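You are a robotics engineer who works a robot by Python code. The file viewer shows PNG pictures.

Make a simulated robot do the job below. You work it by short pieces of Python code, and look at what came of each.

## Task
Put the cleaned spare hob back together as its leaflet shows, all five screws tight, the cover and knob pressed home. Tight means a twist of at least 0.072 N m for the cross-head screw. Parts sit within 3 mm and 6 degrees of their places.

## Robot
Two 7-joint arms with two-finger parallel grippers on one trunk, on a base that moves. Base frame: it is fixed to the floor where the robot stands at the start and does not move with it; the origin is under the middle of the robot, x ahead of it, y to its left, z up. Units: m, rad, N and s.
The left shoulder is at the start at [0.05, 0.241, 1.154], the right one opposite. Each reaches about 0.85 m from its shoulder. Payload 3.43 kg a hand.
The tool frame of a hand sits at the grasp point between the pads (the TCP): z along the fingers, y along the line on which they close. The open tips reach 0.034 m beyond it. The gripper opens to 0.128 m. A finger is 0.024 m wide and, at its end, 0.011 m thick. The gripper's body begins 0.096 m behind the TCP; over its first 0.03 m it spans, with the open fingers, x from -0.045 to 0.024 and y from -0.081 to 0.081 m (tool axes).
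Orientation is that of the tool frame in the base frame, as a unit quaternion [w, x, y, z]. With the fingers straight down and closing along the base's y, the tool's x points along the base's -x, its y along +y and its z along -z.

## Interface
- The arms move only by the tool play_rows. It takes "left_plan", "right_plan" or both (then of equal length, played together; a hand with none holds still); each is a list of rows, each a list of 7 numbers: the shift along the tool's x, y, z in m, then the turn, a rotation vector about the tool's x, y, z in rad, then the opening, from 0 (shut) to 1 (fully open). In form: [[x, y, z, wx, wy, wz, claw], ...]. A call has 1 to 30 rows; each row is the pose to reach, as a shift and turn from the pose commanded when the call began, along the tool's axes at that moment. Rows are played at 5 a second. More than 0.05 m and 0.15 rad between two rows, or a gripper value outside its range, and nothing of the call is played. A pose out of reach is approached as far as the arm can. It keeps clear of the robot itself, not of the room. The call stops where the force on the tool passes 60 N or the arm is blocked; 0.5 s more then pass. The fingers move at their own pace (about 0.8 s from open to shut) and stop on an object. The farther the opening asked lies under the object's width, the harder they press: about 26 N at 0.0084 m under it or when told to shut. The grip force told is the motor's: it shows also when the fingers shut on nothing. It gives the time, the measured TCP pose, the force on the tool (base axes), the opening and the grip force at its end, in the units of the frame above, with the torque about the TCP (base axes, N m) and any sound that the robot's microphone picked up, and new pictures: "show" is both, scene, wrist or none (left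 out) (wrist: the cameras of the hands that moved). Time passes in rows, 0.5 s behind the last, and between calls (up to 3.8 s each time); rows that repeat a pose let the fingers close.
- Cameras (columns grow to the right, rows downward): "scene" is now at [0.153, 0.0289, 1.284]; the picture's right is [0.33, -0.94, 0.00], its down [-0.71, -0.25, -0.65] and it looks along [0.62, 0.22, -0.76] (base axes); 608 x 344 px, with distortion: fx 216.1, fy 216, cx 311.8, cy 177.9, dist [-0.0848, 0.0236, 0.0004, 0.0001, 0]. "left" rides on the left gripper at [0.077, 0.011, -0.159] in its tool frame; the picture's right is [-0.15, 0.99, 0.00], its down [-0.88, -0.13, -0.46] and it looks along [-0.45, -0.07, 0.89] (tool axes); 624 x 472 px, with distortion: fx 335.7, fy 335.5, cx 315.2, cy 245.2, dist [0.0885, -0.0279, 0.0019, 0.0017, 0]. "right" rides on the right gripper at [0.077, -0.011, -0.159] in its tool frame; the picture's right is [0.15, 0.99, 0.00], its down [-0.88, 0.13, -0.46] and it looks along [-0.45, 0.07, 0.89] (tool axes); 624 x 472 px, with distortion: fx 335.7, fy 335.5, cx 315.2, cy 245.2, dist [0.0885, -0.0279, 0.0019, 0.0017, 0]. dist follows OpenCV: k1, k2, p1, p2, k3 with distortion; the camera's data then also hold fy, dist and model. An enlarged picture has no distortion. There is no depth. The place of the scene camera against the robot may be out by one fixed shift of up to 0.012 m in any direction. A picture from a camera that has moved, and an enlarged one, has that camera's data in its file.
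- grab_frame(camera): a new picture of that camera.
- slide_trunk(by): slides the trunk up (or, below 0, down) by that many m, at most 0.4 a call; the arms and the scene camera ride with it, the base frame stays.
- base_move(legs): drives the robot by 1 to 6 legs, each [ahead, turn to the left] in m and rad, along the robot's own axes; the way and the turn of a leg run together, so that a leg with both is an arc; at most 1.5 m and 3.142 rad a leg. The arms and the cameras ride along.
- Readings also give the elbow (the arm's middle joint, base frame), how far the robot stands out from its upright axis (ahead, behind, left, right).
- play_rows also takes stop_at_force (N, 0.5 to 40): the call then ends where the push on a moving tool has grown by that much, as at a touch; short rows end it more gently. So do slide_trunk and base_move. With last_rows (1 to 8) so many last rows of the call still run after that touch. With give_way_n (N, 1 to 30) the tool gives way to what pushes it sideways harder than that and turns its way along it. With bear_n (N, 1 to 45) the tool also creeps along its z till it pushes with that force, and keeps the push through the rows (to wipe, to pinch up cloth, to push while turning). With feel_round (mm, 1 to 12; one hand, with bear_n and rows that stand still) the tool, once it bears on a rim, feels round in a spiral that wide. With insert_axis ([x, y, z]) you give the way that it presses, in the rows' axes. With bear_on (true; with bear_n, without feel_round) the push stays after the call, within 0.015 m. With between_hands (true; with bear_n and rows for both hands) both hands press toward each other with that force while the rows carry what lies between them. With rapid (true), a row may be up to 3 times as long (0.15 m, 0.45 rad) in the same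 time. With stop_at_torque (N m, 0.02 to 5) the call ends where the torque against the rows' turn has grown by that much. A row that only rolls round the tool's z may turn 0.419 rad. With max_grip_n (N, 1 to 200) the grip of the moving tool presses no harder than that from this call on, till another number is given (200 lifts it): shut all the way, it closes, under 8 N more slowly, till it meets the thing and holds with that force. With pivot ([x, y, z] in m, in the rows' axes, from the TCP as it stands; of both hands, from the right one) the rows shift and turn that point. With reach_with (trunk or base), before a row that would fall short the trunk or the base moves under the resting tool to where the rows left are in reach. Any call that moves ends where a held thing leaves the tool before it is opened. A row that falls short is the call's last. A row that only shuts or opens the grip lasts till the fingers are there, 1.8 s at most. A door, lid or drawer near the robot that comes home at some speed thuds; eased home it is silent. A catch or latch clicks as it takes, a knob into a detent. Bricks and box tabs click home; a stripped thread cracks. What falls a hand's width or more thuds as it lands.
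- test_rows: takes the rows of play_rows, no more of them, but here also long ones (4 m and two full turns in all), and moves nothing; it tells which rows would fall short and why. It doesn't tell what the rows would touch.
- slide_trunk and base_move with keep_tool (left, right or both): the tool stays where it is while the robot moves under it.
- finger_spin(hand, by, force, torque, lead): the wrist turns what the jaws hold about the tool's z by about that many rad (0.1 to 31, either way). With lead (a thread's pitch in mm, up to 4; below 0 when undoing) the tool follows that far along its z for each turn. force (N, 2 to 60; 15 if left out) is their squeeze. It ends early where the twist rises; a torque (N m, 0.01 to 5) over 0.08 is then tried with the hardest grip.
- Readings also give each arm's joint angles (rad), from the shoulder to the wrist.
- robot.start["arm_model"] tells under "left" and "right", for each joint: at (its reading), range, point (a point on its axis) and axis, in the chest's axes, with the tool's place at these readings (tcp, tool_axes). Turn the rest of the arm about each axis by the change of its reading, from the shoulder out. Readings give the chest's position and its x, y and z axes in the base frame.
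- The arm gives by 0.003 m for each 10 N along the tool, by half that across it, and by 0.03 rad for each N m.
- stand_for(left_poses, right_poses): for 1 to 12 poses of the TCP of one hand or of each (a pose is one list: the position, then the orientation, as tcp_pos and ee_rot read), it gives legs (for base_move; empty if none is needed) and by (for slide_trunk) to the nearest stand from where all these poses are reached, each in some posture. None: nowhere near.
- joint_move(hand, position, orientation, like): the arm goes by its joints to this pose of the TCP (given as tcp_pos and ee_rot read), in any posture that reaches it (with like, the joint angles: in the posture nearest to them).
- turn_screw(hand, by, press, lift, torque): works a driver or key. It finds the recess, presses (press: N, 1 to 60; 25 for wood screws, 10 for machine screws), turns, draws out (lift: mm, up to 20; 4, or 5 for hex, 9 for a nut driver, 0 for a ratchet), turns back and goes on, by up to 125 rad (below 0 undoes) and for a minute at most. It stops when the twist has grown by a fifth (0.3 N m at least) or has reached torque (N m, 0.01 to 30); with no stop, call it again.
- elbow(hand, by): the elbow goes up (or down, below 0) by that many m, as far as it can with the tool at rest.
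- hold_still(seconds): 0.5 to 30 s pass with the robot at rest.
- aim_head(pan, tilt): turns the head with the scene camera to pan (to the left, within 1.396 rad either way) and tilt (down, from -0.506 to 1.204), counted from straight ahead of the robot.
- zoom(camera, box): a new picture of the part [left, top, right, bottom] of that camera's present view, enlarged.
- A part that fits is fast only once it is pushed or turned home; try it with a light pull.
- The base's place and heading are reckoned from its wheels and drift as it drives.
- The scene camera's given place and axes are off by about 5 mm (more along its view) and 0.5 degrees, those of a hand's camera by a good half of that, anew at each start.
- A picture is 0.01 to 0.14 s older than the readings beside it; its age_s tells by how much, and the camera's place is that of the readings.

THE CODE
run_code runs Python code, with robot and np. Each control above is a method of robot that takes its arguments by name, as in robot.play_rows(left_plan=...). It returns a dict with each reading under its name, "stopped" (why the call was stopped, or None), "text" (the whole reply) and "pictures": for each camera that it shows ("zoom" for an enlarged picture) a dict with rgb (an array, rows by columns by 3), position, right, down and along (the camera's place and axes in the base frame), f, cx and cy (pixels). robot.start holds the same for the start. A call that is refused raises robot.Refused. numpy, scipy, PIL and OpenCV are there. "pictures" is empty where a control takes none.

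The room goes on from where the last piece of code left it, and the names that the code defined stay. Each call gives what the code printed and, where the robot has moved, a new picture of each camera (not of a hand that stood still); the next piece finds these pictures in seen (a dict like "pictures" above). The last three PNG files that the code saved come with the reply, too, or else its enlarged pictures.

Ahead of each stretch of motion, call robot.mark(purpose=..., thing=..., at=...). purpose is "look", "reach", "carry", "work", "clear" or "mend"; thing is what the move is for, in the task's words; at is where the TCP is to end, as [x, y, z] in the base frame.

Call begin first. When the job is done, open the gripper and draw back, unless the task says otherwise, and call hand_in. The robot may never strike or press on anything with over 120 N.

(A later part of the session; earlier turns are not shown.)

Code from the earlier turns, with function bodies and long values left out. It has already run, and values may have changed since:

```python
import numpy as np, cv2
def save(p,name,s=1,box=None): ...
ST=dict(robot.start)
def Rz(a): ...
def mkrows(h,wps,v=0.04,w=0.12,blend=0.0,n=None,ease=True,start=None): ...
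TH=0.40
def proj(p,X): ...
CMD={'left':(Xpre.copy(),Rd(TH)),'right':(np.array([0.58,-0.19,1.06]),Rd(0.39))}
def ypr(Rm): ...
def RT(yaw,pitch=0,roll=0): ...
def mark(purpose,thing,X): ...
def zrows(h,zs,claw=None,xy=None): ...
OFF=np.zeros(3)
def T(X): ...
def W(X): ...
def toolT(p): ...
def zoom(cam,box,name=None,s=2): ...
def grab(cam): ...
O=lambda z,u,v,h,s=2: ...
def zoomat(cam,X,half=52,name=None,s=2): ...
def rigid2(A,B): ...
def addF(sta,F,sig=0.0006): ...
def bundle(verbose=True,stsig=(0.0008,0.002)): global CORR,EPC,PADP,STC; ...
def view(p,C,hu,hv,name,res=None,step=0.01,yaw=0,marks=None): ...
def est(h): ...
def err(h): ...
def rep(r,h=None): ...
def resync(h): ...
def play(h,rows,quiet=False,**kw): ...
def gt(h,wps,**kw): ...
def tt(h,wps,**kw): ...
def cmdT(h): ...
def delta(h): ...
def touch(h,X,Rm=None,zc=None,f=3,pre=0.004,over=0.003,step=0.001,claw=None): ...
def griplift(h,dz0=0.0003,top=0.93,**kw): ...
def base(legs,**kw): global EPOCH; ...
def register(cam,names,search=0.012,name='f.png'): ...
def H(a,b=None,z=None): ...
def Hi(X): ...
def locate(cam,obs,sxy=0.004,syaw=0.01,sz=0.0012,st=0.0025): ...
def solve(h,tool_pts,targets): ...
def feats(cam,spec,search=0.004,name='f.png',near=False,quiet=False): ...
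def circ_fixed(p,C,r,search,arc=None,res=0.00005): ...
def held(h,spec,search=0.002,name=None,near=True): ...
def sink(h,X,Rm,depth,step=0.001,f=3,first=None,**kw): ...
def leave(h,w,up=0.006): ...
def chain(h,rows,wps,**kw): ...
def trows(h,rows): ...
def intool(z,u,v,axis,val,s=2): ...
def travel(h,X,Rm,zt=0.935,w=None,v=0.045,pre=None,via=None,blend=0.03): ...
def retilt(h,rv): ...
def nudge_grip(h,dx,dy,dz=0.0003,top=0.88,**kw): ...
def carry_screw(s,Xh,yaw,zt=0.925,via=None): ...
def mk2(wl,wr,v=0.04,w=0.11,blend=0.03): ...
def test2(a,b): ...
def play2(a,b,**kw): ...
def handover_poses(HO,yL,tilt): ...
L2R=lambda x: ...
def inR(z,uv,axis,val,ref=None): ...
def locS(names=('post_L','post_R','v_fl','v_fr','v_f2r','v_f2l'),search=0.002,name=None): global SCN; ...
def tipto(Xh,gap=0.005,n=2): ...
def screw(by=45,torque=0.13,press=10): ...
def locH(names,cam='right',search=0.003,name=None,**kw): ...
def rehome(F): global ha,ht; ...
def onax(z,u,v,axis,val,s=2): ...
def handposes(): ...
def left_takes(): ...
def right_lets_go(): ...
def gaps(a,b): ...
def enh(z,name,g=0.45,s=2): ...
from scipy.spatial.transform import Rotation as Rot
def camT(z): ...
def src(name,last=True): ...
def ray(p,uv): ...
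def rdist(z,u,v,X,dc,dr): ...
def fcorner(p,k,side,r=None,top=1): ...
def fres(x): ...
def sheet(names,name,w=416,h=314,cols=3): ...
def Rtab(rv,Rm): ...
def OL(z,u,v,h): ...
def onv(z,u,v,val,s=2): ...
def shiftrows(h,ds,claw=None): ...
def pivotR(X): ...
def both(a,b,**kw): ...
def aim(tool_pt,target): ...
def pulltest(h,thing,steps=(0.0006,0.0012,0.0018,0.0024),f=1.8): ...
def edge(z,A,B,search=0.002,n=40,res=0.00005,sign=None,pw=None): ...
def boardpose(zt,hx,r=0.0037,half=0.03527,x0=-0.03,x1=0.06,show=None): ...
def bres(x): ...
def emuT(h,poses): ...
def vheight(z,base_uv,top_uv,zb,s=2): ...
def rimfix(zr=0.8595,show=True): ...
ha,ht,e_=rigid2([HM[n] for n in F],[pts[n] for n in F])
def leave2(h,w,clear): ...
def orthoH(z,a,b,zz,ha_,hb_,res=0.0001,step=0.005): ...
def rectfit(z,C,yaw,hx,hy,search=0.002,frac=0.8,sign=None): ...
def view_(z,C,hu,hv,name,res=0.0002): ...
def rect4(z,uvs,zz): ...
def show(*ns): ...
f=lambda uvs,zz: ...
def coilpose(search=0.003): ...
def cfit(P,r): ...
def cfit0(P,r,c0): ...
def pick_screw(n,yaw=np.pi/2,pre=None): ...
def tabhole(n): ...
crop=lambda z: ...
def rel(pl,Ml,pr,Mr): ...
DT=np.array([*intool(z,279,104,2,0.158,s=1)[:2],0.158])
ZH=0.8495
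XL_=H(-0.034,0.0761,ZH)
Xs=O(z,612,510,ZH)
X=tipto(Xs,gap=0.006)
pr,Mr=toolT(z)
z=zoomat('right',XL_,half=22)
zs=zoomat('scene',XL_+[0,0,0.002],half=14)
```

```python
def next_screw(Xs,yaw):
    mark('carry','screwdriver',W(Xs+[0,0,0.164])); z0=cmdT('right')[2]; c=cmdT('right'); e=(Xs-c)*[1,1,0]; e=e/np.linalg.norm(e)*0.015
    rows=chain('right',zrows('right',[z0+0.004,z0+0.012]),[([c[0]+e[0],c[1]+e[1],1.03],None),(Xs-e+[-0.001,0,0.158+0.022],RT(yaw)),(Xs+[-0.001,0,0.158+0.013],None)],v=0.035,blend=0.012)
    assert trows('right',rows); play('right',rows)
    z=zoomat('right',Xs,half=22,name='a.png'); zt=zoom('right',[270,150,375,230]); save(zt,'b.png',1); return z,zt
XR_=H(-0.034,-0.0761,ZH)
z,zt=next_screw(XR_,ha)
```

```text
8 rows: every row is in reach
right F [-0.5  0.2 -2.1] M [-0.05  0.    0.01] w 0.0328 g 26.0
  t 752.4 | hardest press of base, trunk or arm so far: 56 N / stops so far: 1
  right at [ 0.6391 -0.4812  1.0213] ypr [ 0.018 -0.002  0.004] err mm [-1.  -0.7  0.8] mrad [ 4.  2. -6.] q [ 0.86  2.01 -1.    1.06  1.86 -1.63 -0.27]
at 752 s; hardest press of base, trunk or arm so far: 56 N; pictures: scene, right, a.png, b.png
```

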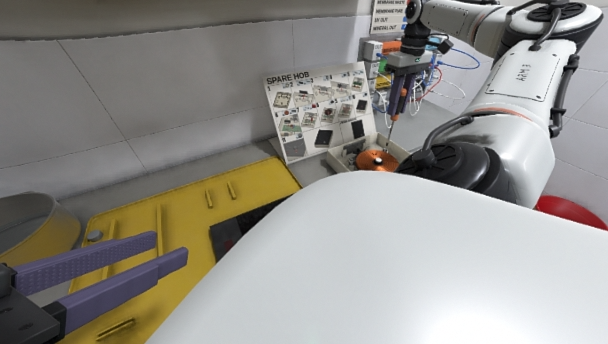

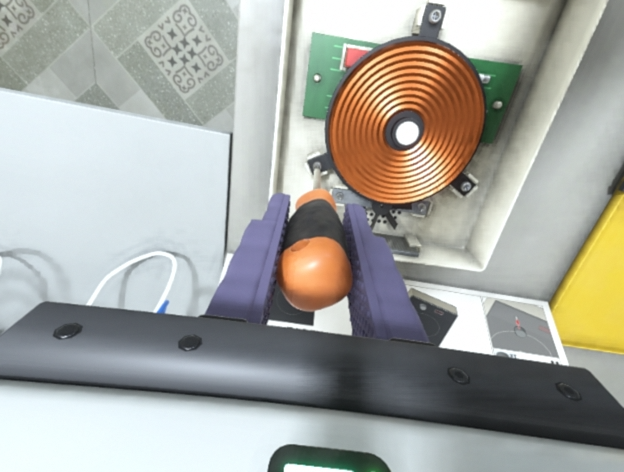

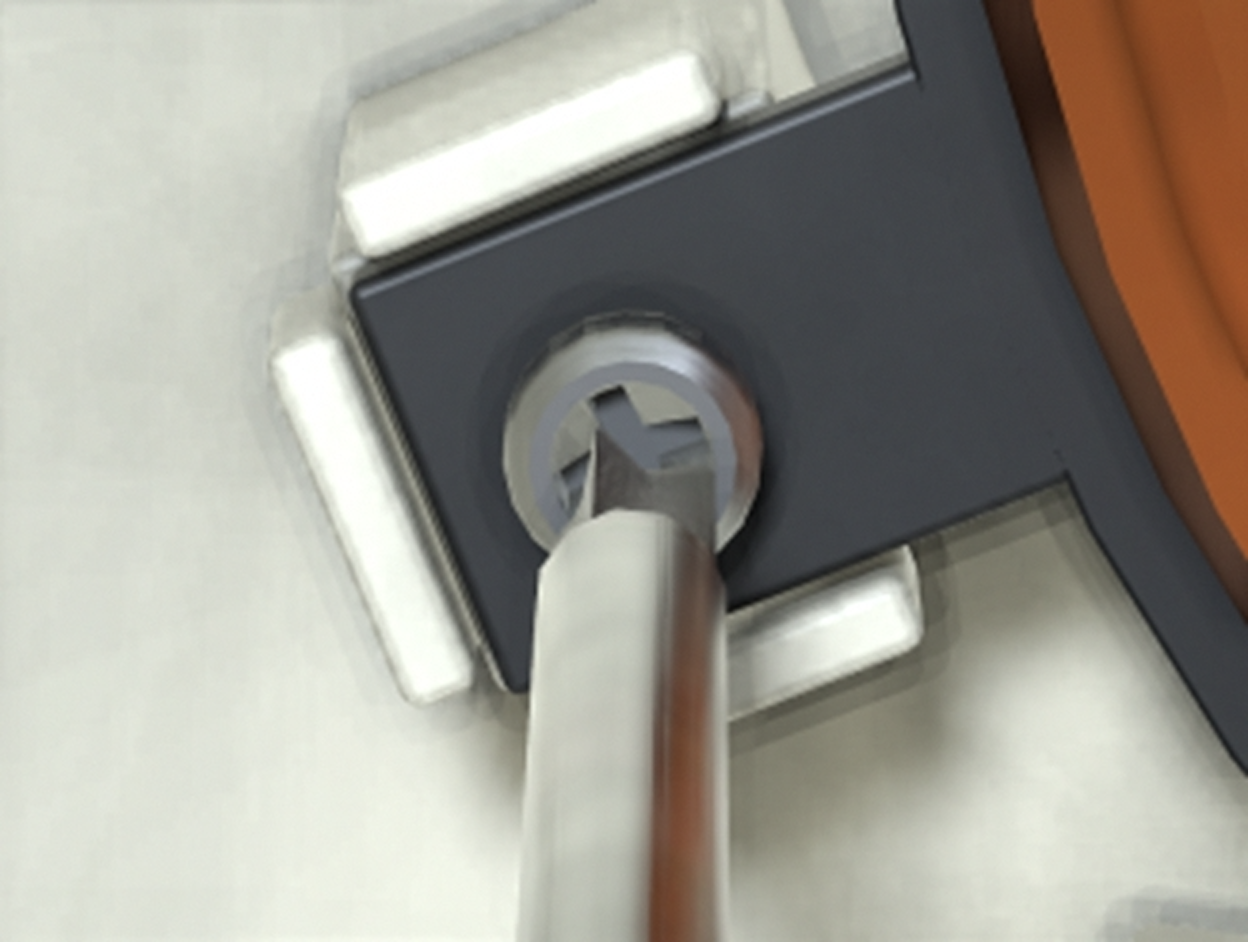

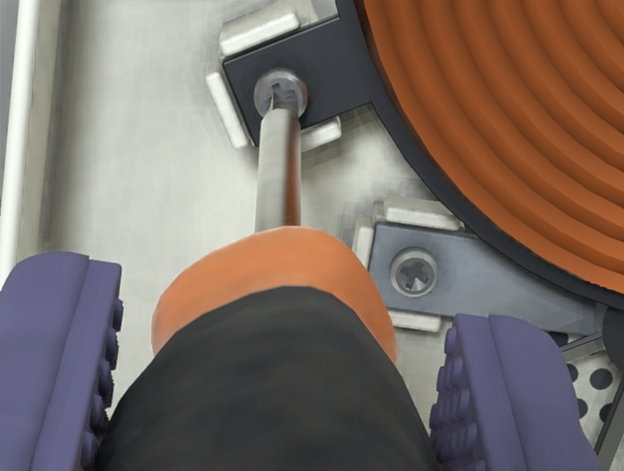

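```python
DT=np.array([*intool(zt,281,102,2,0.158,s=1)[:2],0.158]); print(DT*1000)
def drive(z,uv,Xn):
    Xs=O(z,*uv,ZH); print((Xs-Xn)*1000)
    X=tipto(Xs,gap=0.0065)
    play('right',mkrows('right',[(W(X),None,None)],v=0.005,start=CMD['right']))
    z=zoomat('right',Xn,half=22); pr,Mr=toolT(z); tip=pr+Mr@DT
    zs=zoomat('scene',Xn+[0,0,0.005],half=14); im=z['rgb'].copy(); u,v=proj(z,np.r_[tip[:2],ZH]); cv2.drawMarker(im,(int(u),int(v)),(255,0,0),cv2.MARKER_CROSS,40,1)
    save(np.hstack([im,cv2.resize(zs['rgb'],(832,471))]),'a.png',1); print('gap',tip[2]-ZH)
drive(z,(633,463),XR_)
```

```text
[  0.1611   0.5865 158.    ]
[-0.3052  0.231   0.    ]
  tip move [ 2.9   0.49 -7.65]
right F [ 0.3  0.6 -0.4] M [ 0.   -0.02  0.  ] w 0.0328 g 25.7
  t 753.2 | hardest press of base, trunk or arm so far: 56 N / stops so far: 1
  right at [ 0.643  -0.4816  1.0128] ypr [ 0.017 -0.002  0.003] err mm [-0.1 -1.6 -0. ] mrad [ 3.  2. -6.] q [ 0.86  2.   -1.02  1.06  1.86 -1.61 -0.27]
gap 0.005761544216978165
at 753 s; hardest press of base, trunk or arm so far: 56 N; pictures: scene, right, a.png
```

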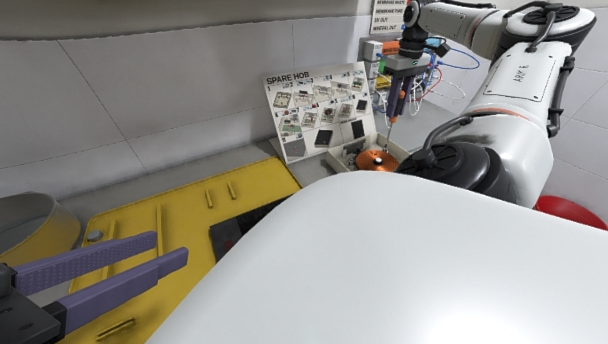

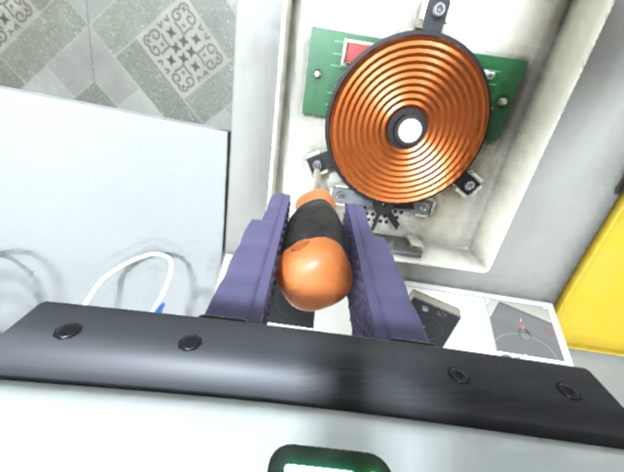

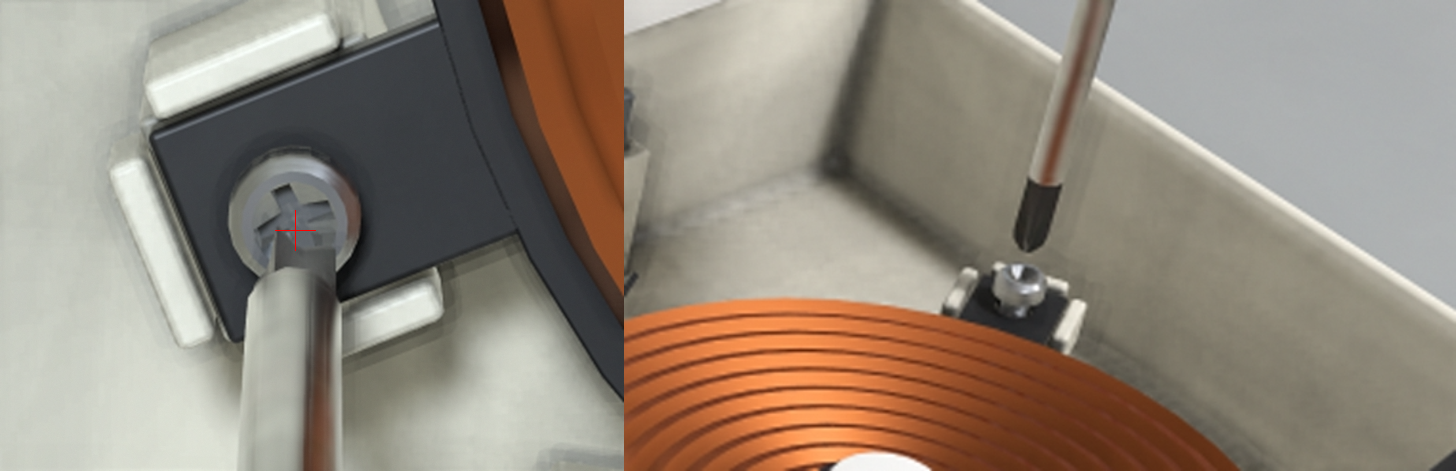

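```python
def look(Xn,name='a.png'):
    z=zoomat('right',Xn,half=22); zs=zoomat('scene',Xn+[0,0,0.002],half=14)
    save(np.hstack([z['rgb'],cv2.resize(zs['rgb'],(832,471))]),name,1)
mark('work','screw',W(cmdT('right')+[0,0,-0.012]))
r=screw(); look(XR_,'b.png')
if not r['stopped'] and 'amiss' not in r['text']:
    r=screw(); look(XR_)
```

```text
right F [ 0.1  0.7 -0.7] M [ 0.01 -0.    0.  ] w 0.0328 g 26.3
  t 813.6 | hardest press of base, trunk or arm so far: 56 N / stops so far: 1 / turned: 11.449
  right at [ 0.6414 -0.481   1.0073] ypr [-2.527  0.    -0.002] err mm [0. 0. 0.] mrad [0. 0. 0.] q [ 0.87  2.   -1.04  1.08  1.87 -1.6   2.28]
right F [-0.  -0.1  1.1] M [ 0.03  0.01 -0.01] w 0.0328 g 25.2
  t 851.2 | hardest press of base, trunk or arm so far: 56 N / stops so far: 1 / turned: 12.078 / stopped: the twist has grown
  right at [ 0.6417 -0.481   1.0016] ypr [-2.02   0.002 -0.001] err mm [0. 0. 0.] mrad [0. 0. 0.] q [ 0.95  1.98 -1.07  1.08  1.81 -1.61  1.79]
at 851 s; hardest press of base, trunk or arm so far: 56 N; pictures: scene, right, b.png, a.png
```

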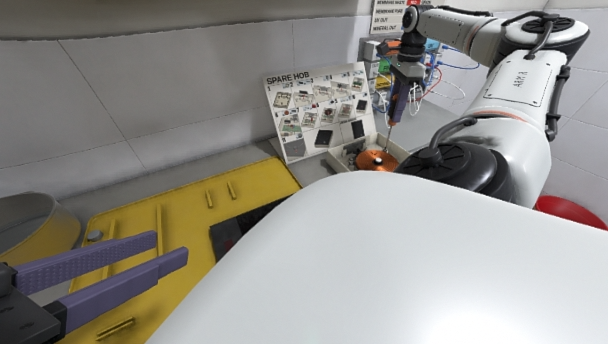

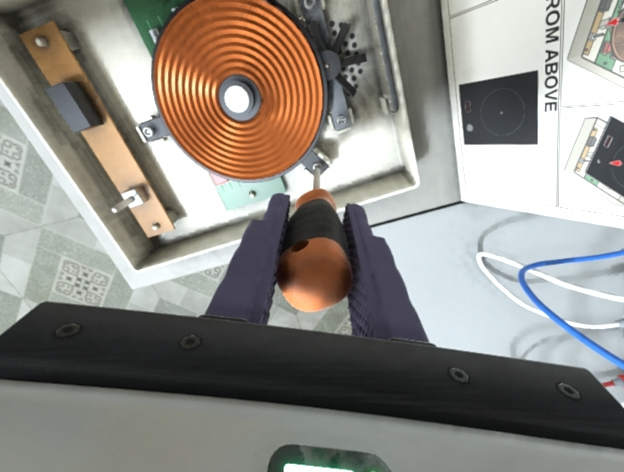

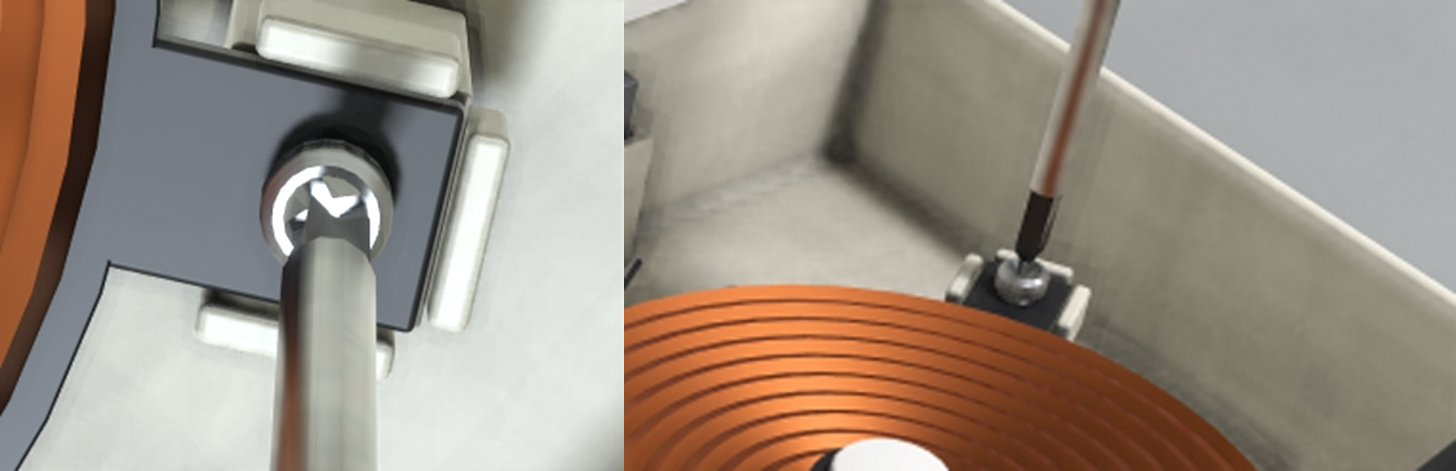

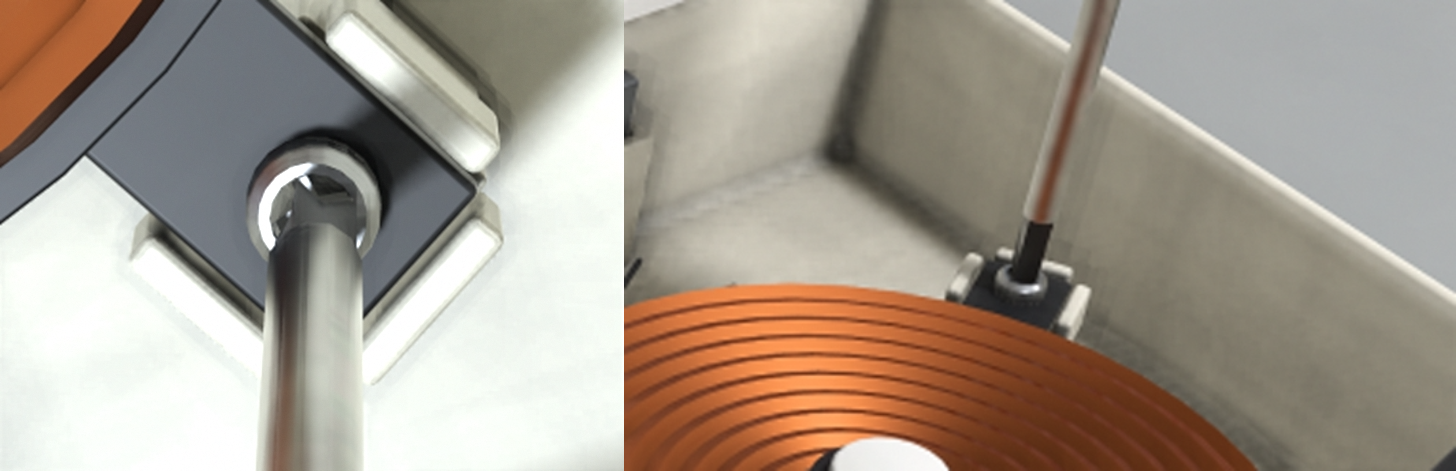

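```python
XF_=H(-0.166,0,ZH)
z,zt=next_screw(XF_,-0.5)
```

```text
17 rows: every row is in reach
right F [ 1.  -1.1 -0.2] M [ 0.02 -0.02 -0.01] w 0.0328 g 25.8
  t 855.1 | hardest press of base, trunk or arm so far: 56 N / stops so far: 1
  right at [ 0.5071 -0.4073  1.0191] ypr [-0.503 -0.002 -0.001] err mm [ 0.7  0.2 -1.4] mrad [-0.  2. -3.] q [ 1.27  2.43 -1.21  1.83  1.83 -1.66  0.56]
at 855 s; hardest press of base, trunk or arm so far: 56 N; pictures: scene, right, a.png, b.png
```

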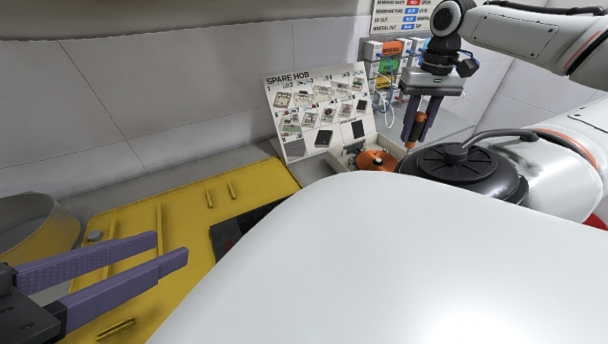

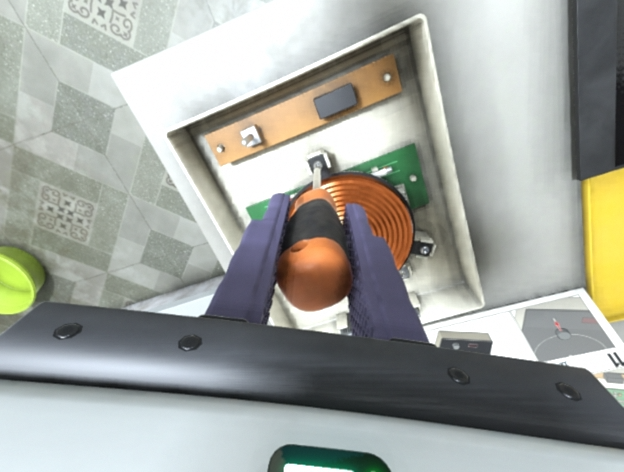

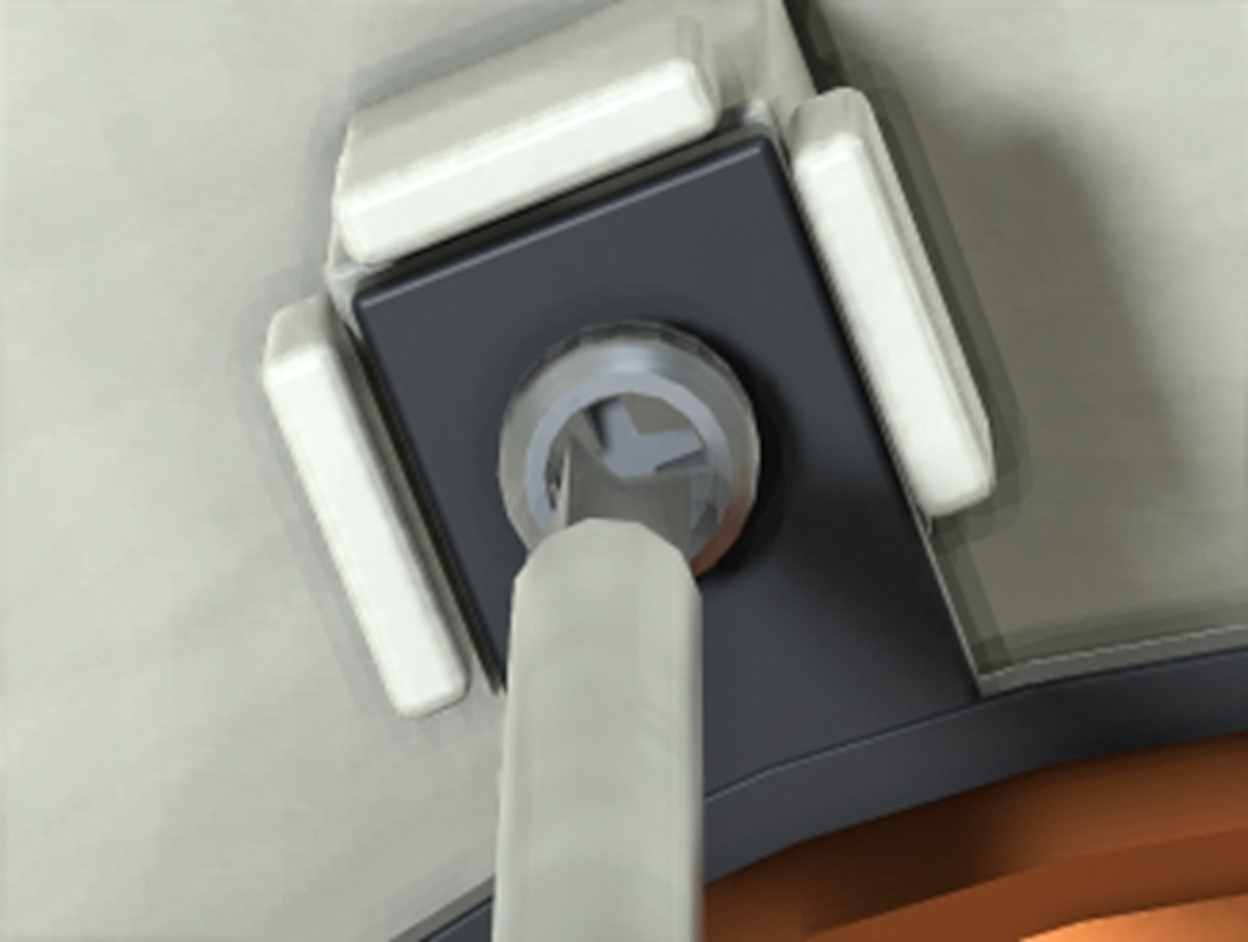

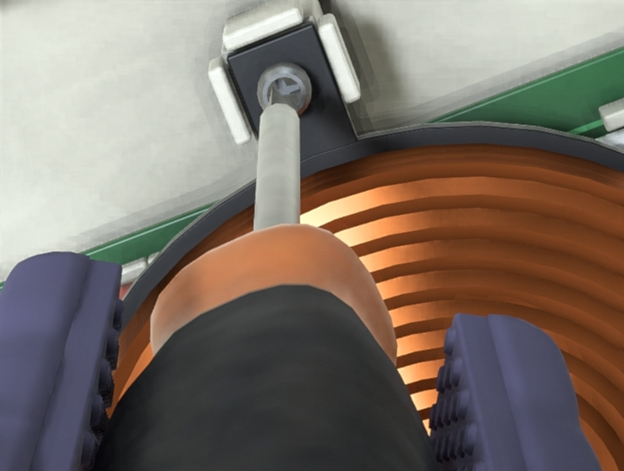

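```python
DT=np.array([*intool(zt,280,97,2,0.158,s=1)[:2],0.158]); print(DT*1000)
drive(z,(628,475),XF_)
```

```text
[  0.9343   0.3067 158.    ]
[0.1575 0.0472 0.    ]
  tip move [ 2.36 -0.21 -4.85]
right F [ 1.1  0.3 -0.6] M [0.   0.   0.01] w 0.0328 g 25.8
  t 855.7 | hardest press of base, trunk or arm so far: 56 N / stops so far: 1
  right at [ 0.5101 -0.4074  1.0151] ypr [-0.503 -0.002 -0.003] err mm [ 1.4  0.3 -0.6] mrad [-2.  3. -3.] q [ 1.27  2.42 -1.23  1.83  1.82 -1.65  0.56]
gap 0.007607309794743222
at 856 s; hardest press of base, trunk or arm so far: 56 N; pictures: scene, right, a.png
```

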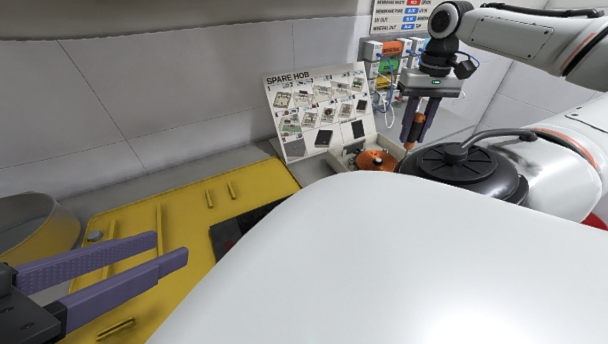

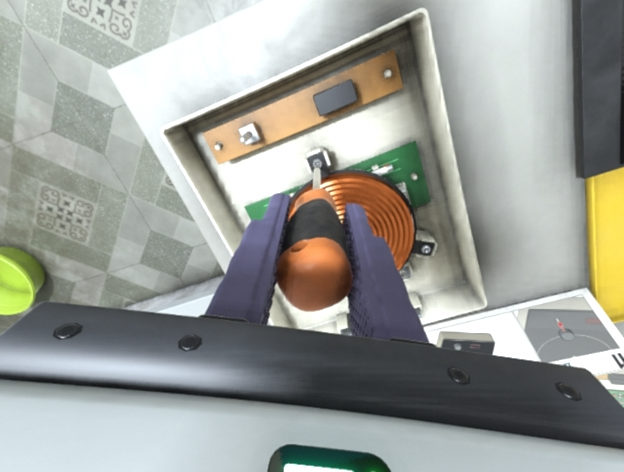

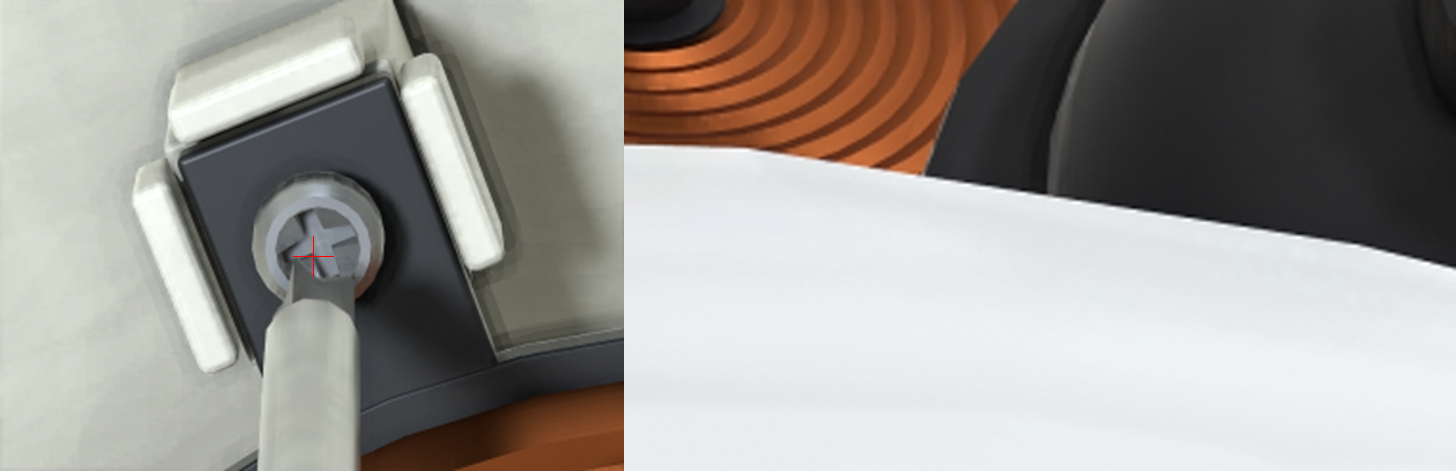

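```python
mark('work','screw',W(cmdT('right')+[0,0,-0.013]))
r=screw(); zA=zoomat('right',XF_,half=22)
if not r['stopped'] and 'amiss' not in r['text']:
    r=screw()
zB=zoomat('right',XF_,half=22); save(np.hstack([zA['rgb'],zB['rgb']]),'a.png',1)
```

```text
right F [-0.1 -0.1 -0.6] M [ 0.01 -0.01 -0.01] w 0.0328 g 25.7
  t 918.2 | hardest press of base, trunk or arm so far: 56 N / stops so far: 1 / turned: 17.418
  right at [ 0.509  -0.4073  1.007 ] ypr [-2.411  0.004 -0.002] err mm [0. 0. 0.] mrad [0. 0. 0.] q [ 0.76  2.55 -1.28  1.84  2.17 -1.23  2.29]
right F [-0.1  0.2  0.5] M [-0.01  0.   -0.04] w 0.0328 g 25.8
  t 938.8 | hardest press of base, trunk or arm so far: 56 N / stops so far: 1 / turned: 7.924 / stopped: the twist has grown
  right at [ 0.5075 -0.4059  1.002 ] ypr [-0.98   0.012 -0.002] err mm [0. 0. 0.] mrad [0. 0. 0.] q [ 1.    2.5  -1.27  1.86  1.98 -1.38  0.97]
at 939 s; hardest press of base, trunk or arm so far: 56 N; pictures: scene, right, a.png
```

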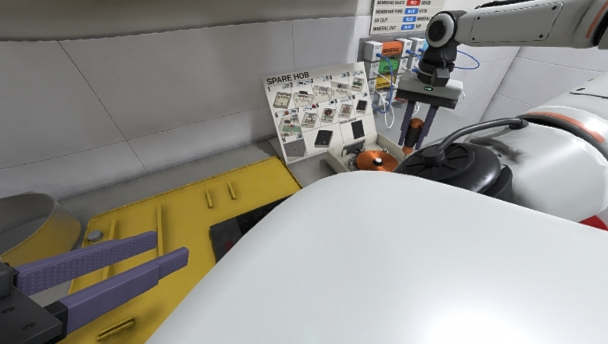

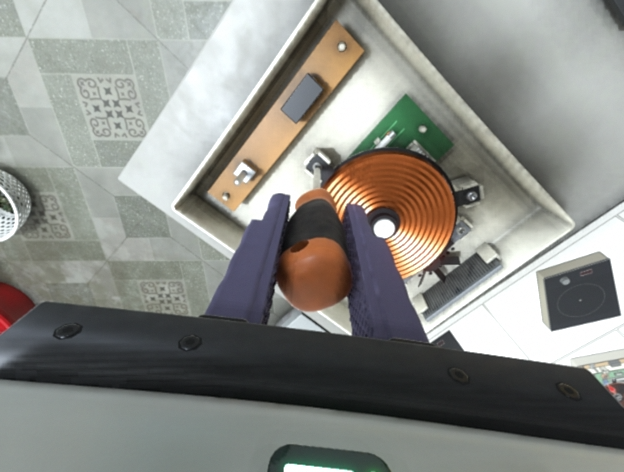

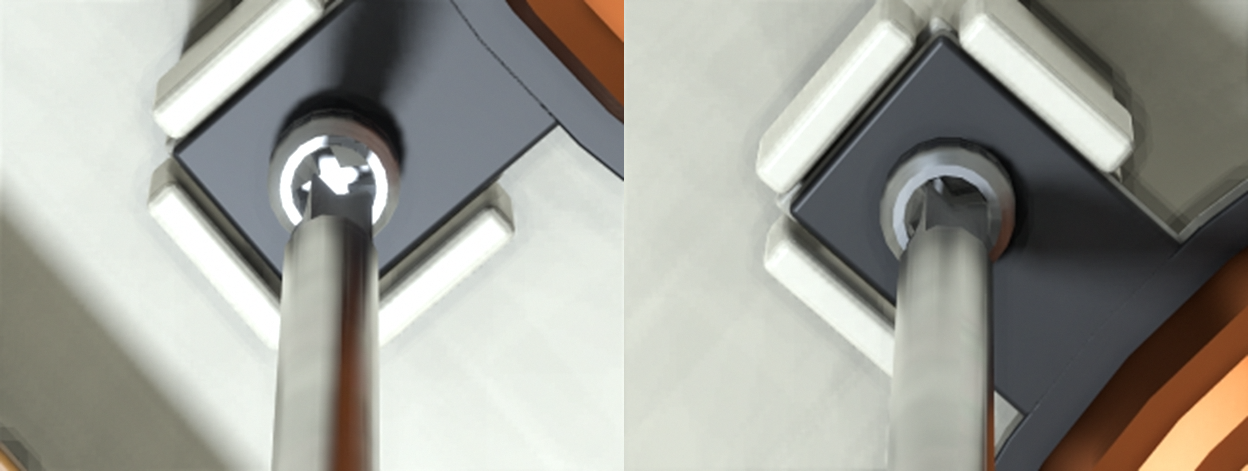

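```python
zR=grab('right'); zL_=grab('left')
zs=[zoomat('right',H(-0.034,b,0.844),half=20) for b in (-0.0761,0.0761)]
save(np.hstack([x['rgb'] for x in zs]),'a.png',1)
print('basket',O(zR,10,205,0.1,s=1),'red',O(zR,15,315,0.2,s=1),'table corner',O(zR,118,178,0.803,s=1))
print('red L',O(zL_,30,140,0.2,s=1))
for k in ST:
    if 'stands' in k or 'trunk' in k or 'head' in k or 'chest' in k: print(k,ST[k])
print('start',T([0,0,0]),-TH,OFF)
save(zL_,'b.png',2)
```

```text
basket [-0.0106 -1.3268  0.1   ] red [ 0.2    -1.6347  0.2   ] table corner [ 0.3666 -0.57    0.803 ]
red L [ 0.1326 -1.594   0.2   ]
trunk travel left (down, up) [-0.323, 0.078]
robot x, y, heading [0.0498, 0.0916, 1.018]
stands out [0.399, 0.28, 0.453, 0.675]
chest position [0.0498, 0.0916, 1.1525]
chest axes [[0.5265, 0.8502, 0.0001], [-0.8502, 0.5265, -0.0001], [-0.0002, 0.0, 1.0]]
head pan, tilt [-1.098, 0.752]
hardest press of base, trunk or arm so far 56 N
start [-0.0009  0.0017  0.    ] -0.4154714898099203 [ 0.0015 -0.0012  0.    ]
at 939 s; hardest press of base, trunk or arm so far: 56 N; pictures: a.png, b.png
```

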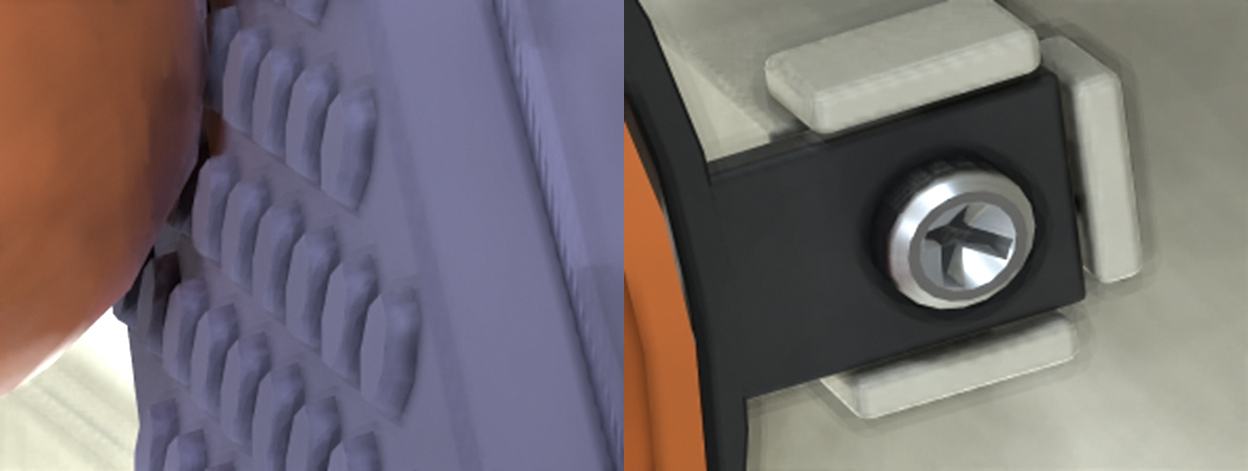

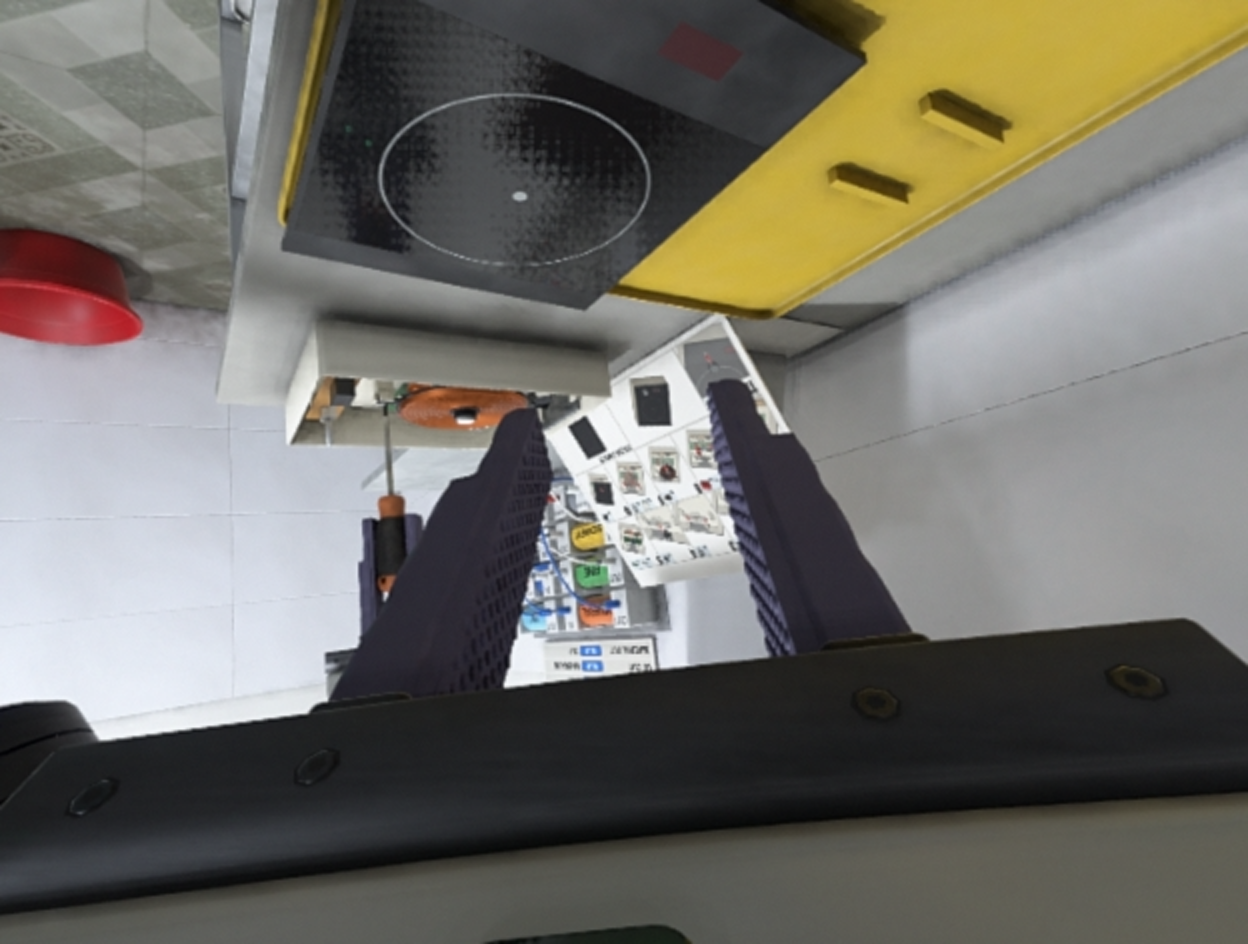

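```python
def stand_now():
    return np.r_[T(ST['chest position'])[:2],ST['robot x, y, heading'][2]-TH]
def hyp(S,X,Rm):
    N=stand_now(); d=N[2]-S[2]; return Rz(d)@(np.array(X)-[S[0],S[1],0])+[N[0],N[1],0],Rz(d)@Rm
C0=np.array([0.5035,-0.016]); C1=H(-0.098,0,0)[:2]
def holdposes(c,phi,ztip,hook=0.06,gap=0.0):
    "cover centre, its turn, height of the finger tips"
    e=np.array([-np.sin(phi),np.cos(phi),0]); ax=np.array([np.cos(phi),np.sin(phi),0]); out={}
    for h,s in (('left',1),('right',-1)):
        Rm=Rtab(-s*hook*ax,RT(phi-s*np.pi/2)); M=Rz(-TH)@Rm
        tip=np.r_[c,ztip]+s*e*(0.15+gap); out[h]=(tip-M@[-0.012,0,0.034],Rm)
    return out
def absrows(h,poses,claw):
    p0,R0=CMD[h]; return [[float(a) for a in list(R0.T@(W(X)-p0))+list(Rot.from_matrix(R0.T@Rm).as_rotvec())+[claw]] for X,Rm in poses]
def trial(S,c0=C0,c1=C1,n=10,bow=0.0,hook=0.06):
    seq=[holdposes(c0,0,0.93,hook),holdposes(c0,0,0.812,hook),holdposes(c0,0,0.885,hook)]
    for t in np.linspace(0,1,n+1)[1:]: seq.append(holdposes(c0+(c1-c0)*t+[bow*np.sin(np.pi*t),0],(np.pi/2+ha)*t,0.885,hook))
    seq.append(holdposes(c1,np.pi/2+ha,0.858,hook))
    P={h:[hyp(S,*s[h]) for s in seq] for h in CMD}
    return robot.test_rows(left_plan=absrows('left',P['left'],0.9),right_plan=absrows('right',P['right'],0.9))['text']
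hp=holdposes(C0,0,0.812); print([(h,hp[h][0],ypr(Rz(-TH)@hp[h][1]).round(3),(Rz(-TH)@hp[h][1])[:,2].round(3)) for h in hp])
for S in [(0.08,-0.37,0.15),(0.08,-0.37,0.0),(0.08,-0.33,0.0),(0.08,-0.30,-0.1),(0.08,-0.42,0.3),(0.04,-0.37,0.15),(0.08,-0.25,0.0),(0.08,-0.48,0.15)]:
    print(S,trial(S))
```

```text
[('left', array([0.5035, 0.148 , 0.8452]), array([-1.571,  0.06 ,  0.   ]), array([-0.   , -0.06 , -0.998])), ('right', array([ 0.5035, -0.18  ,  0.8452]), array([1.571, 0.06 , 0.   ]), array([ 0.   ,  0.06 , -0.998]))]
(0.08, -0.37, 0.15) left hand would fall short: row 12, 13, 14 (row 12: the arm would meet the other arm; short by 0.022 m and 0.052 rad; another posture of the arm reaches the last pose; with reach_with the robot looks for a place from which the rows are in reach)
right hand would fall short: row 1, 4, 5, 6, 7, 8, 9, 10, 11, 12, 13, 14 (row 1: joint 4 at its end (1 is at the shoulder); short by 0.579 m and 2.077 rad; no clear posture reaches the last pose from here; it does with the base 0.1 m ahead and 0.0 to the left; it does with the tool turned by [0.209, -0.157, 0.0] rad about the base axes; with reach_with the robot looks for a place from which the rows are in reach)
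(0.08, -0.37, 0.0) right hand would fall short: row 1, 2, 3, 4, 5, 6, 7, 8, 9, 10, 11, 12, 13, 14 (row 1: joint 4 at its end (1 is at the shoulder); short by 0.64 m and 2.251 rad; no clear posture reaches the last pose from here; it does with the base 0.1 m ahead and 0.0 to the left; it does with the tool turned by [0.506, 0.122, -0.017] rad about the base axes; with reach_with the robot looks for a place from which the rows are in reach)
(0.08, -0.33, 0.0) right hand would fall short: row 1, 2, 3, 4, 5, 6, 7, 8, 9, 10, 11, 12, 13, 14 (row 1: joint 4 at its end (1 is at the shoulder); short by 0.588 m and 2.164 rad; no clear posture reaches the last pose from here; it does with the base 0.1 m ahead and 0.0 to the left; it does with the tool turned by [0.506, 0.122, -0.017] rad about the base axes; with reach_with the robot looks for a place from which the rows are in reach)
(0.08, -0.3, -0.1) right hand would fall short: row 1, 2, 3, 4, 5, 6, 7, 8, 9, 10, 11, 12, 13, 14 (row 1: joint 4 at its end (1 is at the shoulder); short by 0.611 m and 2.164 rad; no clear posture reaches the last pose from here; it does with the base 0.2 m ahead and 0.0 to the left; it does with the tool turned by [0.471, -0.227, 0.0] rad about the base axes; with reach_with the robot looks for a place from which the rows are in reach)
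(0.08, -0.42, 0.3) right hand would fall short: row 1, 5, 6, 7, 8, 9, 10, 11, 12, 13, 14 (row 1: joint 4 at its end (1 is at the shoulder); short by 0.542 m and 1.85 rad; another posture of the arm reaches the last pose; with reach_with the robot looks for a place from which the rows are in reach)
(0.04, -0.37, 0.15) left hand would fall short: row 12, 13, 14 (row 12: the arm would meet the other arm; short by 0.039 m and 0.105 rad; another posture of the arm reaches the last pose; with reach_with the robot looks for a place from which the rows are in reach)
right hand would fall short: row 1, 4, 5, 6, 7, 8, 9, 10, 11, 12, 13, 14 (row 1: joint 4 at its end (1 is at the shoulder); short by 0.547 m and 1.937 rad; no clear posture reaches the last pose from here; it does with the base 0.1 m ahead and 0.0 to the left; it does with the tool turned by [0.524, 0.052, -0.017] rad about the base axes; with reach_with the robot looks for a place from which the rows are in reach)
(0.08, -0.25, 0.0) right hand would fall short: row 1, 2, 3, 4, 5, 6, 7, 8, 9, 10, 11, 12, 13, 14 (row 1: joint 2, 4, 7 at its end (1 is at the shoulder); short by 0.484 m and 1.937 rad; no clear posture reaches the last pose from here; it does with the base 0.1 m ahead and 0.0 to the left; it does with the tool turned by [0.506, 0.122, -0.017] rad about the base axes; with reach_with the robot looks for a place from which the rows are in reach)
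(0.08, -0.48, 0.15) right hand would fall short: row 1, 2, 3, 4, 5, 6, 7, 8, 9, 10, 11, 12, 13, 14 (row 1: joint 4 at its end (1 is at the shoulder); short by 0.704 m and 2.234 rad; no clear posture reaches the last pose from here; it does with the base 0.2 m ahead and 0.0 to the left; it does with the tool turned by [0.524, 0.052, -0.017] rad about the base axes; with reach_with the robot looks for a place from which the rows are in reach)
at 939 s; hardest press of base, trunk or arm so far: 56 N; pictures: scene
```

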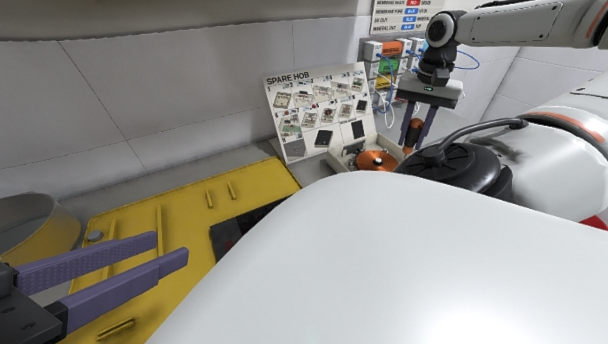

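```python
def robpose(x,y,z,psi,pitch=0):
    N=stand_now(); return Rz(N[2])@[x,y,z]+[N[0],N[1],0],RT(N[2]+psi,pitch)
def lead():
    return {'left':[robpose(0.40,0.3,1.05,-1.3,0.5),robpose(0.42,0.42,1.0,-1.4)],'right':[robpose(0.42,-0.55,1.0,-0.6),robpose(0.48,-0.25,1.0,0.5)]}
import re
def short(t): return re.sub(r'; (another posture|no clear|it does|with reach_with)[^)]*\)',')',t).replace(' would fall short','').replace(' (1 is at the shoulder)','').replace('\n',' | ')
def trial(S,c0=C0,c1=C1,n=10,bow=0.0,hook=0.06,pw=1.0):
    seq=[holdposes(c0,0,0.93,hook),holdposes(c0,0,0.812,hook),holdposes(c0,0,0.885,hook)]
    for t in np.linspace(0,1,n+1)[1:]: seq.append(holdposes(c0+(c1-c0)*t+[bow*np.sin(np.pi*t),0],(np.pi/2+ha)*t**pw,0.885,hook))
    seq.append(holdposes(c1,np.pi/2+ha,0.858,hook))
    Ld=lead(); P={h:Ld[h]+[hyp(S,*s[h]) for s in seq] for h in CMD}
    return short(robot.test_rows(left_plan=absrows('left',P['left'],0.9),right_plan=absrows('right',P['right'],0.9))['text'])
for S in [(0.08,-0.37,0.15),(0.08,-0.37,0.0),(0.08,-0.33,0.0),(0.08,-0.33,0.15),(0.08,-0.30,-0.1),(0.08,-0.42,0.3),(0.04,-0.37,0.15),(0.08,-0.25,0.0),(0.08,-0.48,0.15),(0.08,-0.42,0.15),(0.08,-0.48,0.4)]:
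    print(S,trial(S))
```

```text
(0.08, -0.37, 0.15) left hand: row 14, 15, 16 (row 14: the arm would meet the other arm; short by 0.02 m and 0.052 rad) | right hand: row 6, 7, 8, 9, 10, 11, 12, 13, 14, 15, 16 (row 6: the arm would meet the robot's body; short by 0.023 m and 2.775 rad)
(0.08, -0.37, 0.0) right hand: row 3, 4, 5, 6, 7, 8, 9, 10, 11, 12, 13, 14, 15, 16 (row 3: joint 3, 5, 7 at its end; short by 0.204 m and 2.391 rad)
(0.08, -0.33, 0.0) right hand: row 3, 4, 5, 6, 7, 8, 9, 10, 11, 12, 13, 14, 15, 16 (row 3: joint 3, 7 at its end; short by 0.186 m and 2.391 rad)
(0.08, -0.33, 0.15) left hand: row 14, 15, 16 (row 14: the arm would meet the other arm; short by 0.039 m and 0.105 rad) | right hand: row 6, 7, 8, 9, 10, 11, 12, 13, 14, 15, 16 (row 6: joint 6, 7 at its end; short by 0.023 m and 2.845 rad)
(0.08, -0.3, -0.1) right hand: row 3, 4, 5, 6, 7, 8, 9, 10, 11, 12, 13, 14, 15, 16 (row 3: joint 3, 5, 7 at its end; short by 0.188 m and 2.304 rad)
(0.08, -0.42, 0.3) left hand: row 14, 15, 16 (row 14: the arm would meet the other arm; short by 0.012 m and 0.035 rad) | right hand: row 7, 8, 9, 10, 11, 12, 13, 14, 15, 16 (row 7: joint 6, 7 at its end; short by 0.019 m and 2.583 rad)
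(0.04, -0.37, 0.15) left hand: row 14, 15, 16 (row 14: the arm would meet the other arm; short by 0.04 m and 0.105 rad) | right hand: row 6, 7, 8, 9, 10, 11, 12, 13, 14, 15, 16 (row 6: the arm would meet the robot's body; short by 0.021 m and 2.653 rad)
(0.08, -0.25, 0.0) right hand: row 3, 4, 5, 6, 7, 8, 9, 10, 11, 12, 13, 14, 15, 16 (row 3: joint 3, 7 at its end; short by 0.15 m and 2.391 rad)
(0.08, -0.48, 0.15) right hand: row 3, 4, 5, 6, 7, 8, 9, 10, 11, 12, 13, 14, 15, 16 (row 3: the arm would meet the robot's body; short by 0.079 m and 0.14 rad)
(0.08, -0.42, 0.15) right hand: row 3, 4, 5, 6, 12, 13, 14, 15, 16 (row 3: the arm would meet the robot's body; short by 0.012 m and 0.017 rad)
(0.08, -0.48, 0.4) left hand: row 3, 4, 5, 15, 16 (row 3: the arm is stretched; short by 0.01 m and 0.017 rad) | right hand: row 8, 9, 10, 11, 12, 13, 14, 15, 16 (row 8: joint 6, 7 at its end; short by 0.015 m and 2.269 rad)
at 939 s; hardest press of base, trunk or arm so far: 56 N; pictures: scene
```

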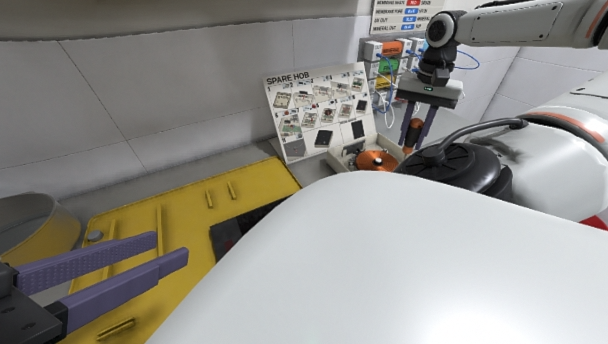

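```python
def absrows(h,poses,claw):
    p0,R0=CMD[h]; out=[]; last=np.zeros(3)
    for X,Rm in poses:
        rv=Rot.from_matrix(R0.T@Rm).as_rotvec(); n=np.linalg.norm(rv)
        if n>1e-6:
            alt=rv*(n-2*np.pi)/n
            if np.linalg.norm(alt-last)<np.linalg.norm(rv-last): rv=alt
        last=rv; out.append([float(a) for a in list(R0.T@(W(X)-p0))+list(rv)+[claw]])
    return out
for S in [(0.08,-0.37,0.15),(0.08,-0.37,0.0),(0.08,-0.33,0.0),(0.08,-0.33,0.15),(0.08,-0.30,-0.1),(0.08,-0.42,0.3),(0.04,-0.37,0.15),(0.08,-0.25,0.0),(0.08,-0.48,0.15),(0.08,-0.42,0.15),(0.08,-0.48,0.4),(0.08,-0.45,0.3),(0.08,-0.40,0.2)]:
    print(S,trial(S))
```

```text
(0.08, -0.37, 0.15) right hand: row 14, 15, 16 (row 14: the arm is stretched; short by 0.014 m and 0.122 rad)
(0.08, -0.37, 0.0) right hand: row 3, 4, 5, 6, 11, 12, 13, 14, 15, 16 (row 3: the arm would meet the robot's body; short by 0.019 m and 0.052 rad)
(0.08, -0.33, 0.0) left hand: row 15, 16 (row 15: the arm would meet the other arm; short by 0.028 m and 0.07 rad) | right hand: row 12, 13, 14, 15, 16 (row 12: the arm is stretched; short by 0.017 m and 0.105 rad)
(0.08, -0.33, 0.15) every row is in reach
(0.08, -0.3, -0.1) left hand: row 15, 16 (row 15: the arm would meet the other arm; short by 0.034 m and 0.087 rad) | right hand: row 11, 12, 13, 14, 15, 16 (row 11: the arm is stretched; short by 0.017 m and 0.087 rad)
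(0.08, -0.42, 0.3) every row is in reach
(0.04, -0.37, 0.15) left hand: row 15, 16 (row 15: the arm would meet the other arm; short by 0.023 m and 0.052 rad) | right hand: row 11, 12, 13, 14, 15, 16 (row 11: joint 4 at its end; short by 0.019 m and 0.105 rad)
(0.08, -0.25, 0.0) left hand: row 15, 16 (row 15: the arm would meet the other arm; short by 0.047 m and 0.122 rad) | right hand: row 13, 14, 15, 16 (row 13: the arm is stretched; short by 0.004 m and 0.017 rad)
(0.08, -0.48, 0.15) right hand: row 3, 4, 5, 6, 7, 8, 9, 10, 11, 12, 13, 14, 15, 16 (row 3: the arm would meet the robot's body; short by 0.079 m and 0.14 rad)
(0.08, -0.42, 0.15) right hand: row 3, 4, 5, 12, 13, 14, 15, 16 (row 3: the arm would meet the robot's body; short by 0.012 m and 0.017 rad)
(0.08, -0.48, 0.4) left hand: row 3, 4, 5 (row 3: the arm is stretched; short by 0.01 m and 0.017 rad)
(0.08, -0.45, 0.3) right hand: row 14, 15, 16 (row 14: joint 4 at its end; short by 0.005 m and 0.035 rad)
(0.08, -0.4, 0.2) right hand: row 14, 15, 16 (row 14: joint 4 at its end; short by 0.011 m and 0.087 rad)
at 939 s; hardest press of base, trunk or arm so far: 56 N; pictures: scene
```

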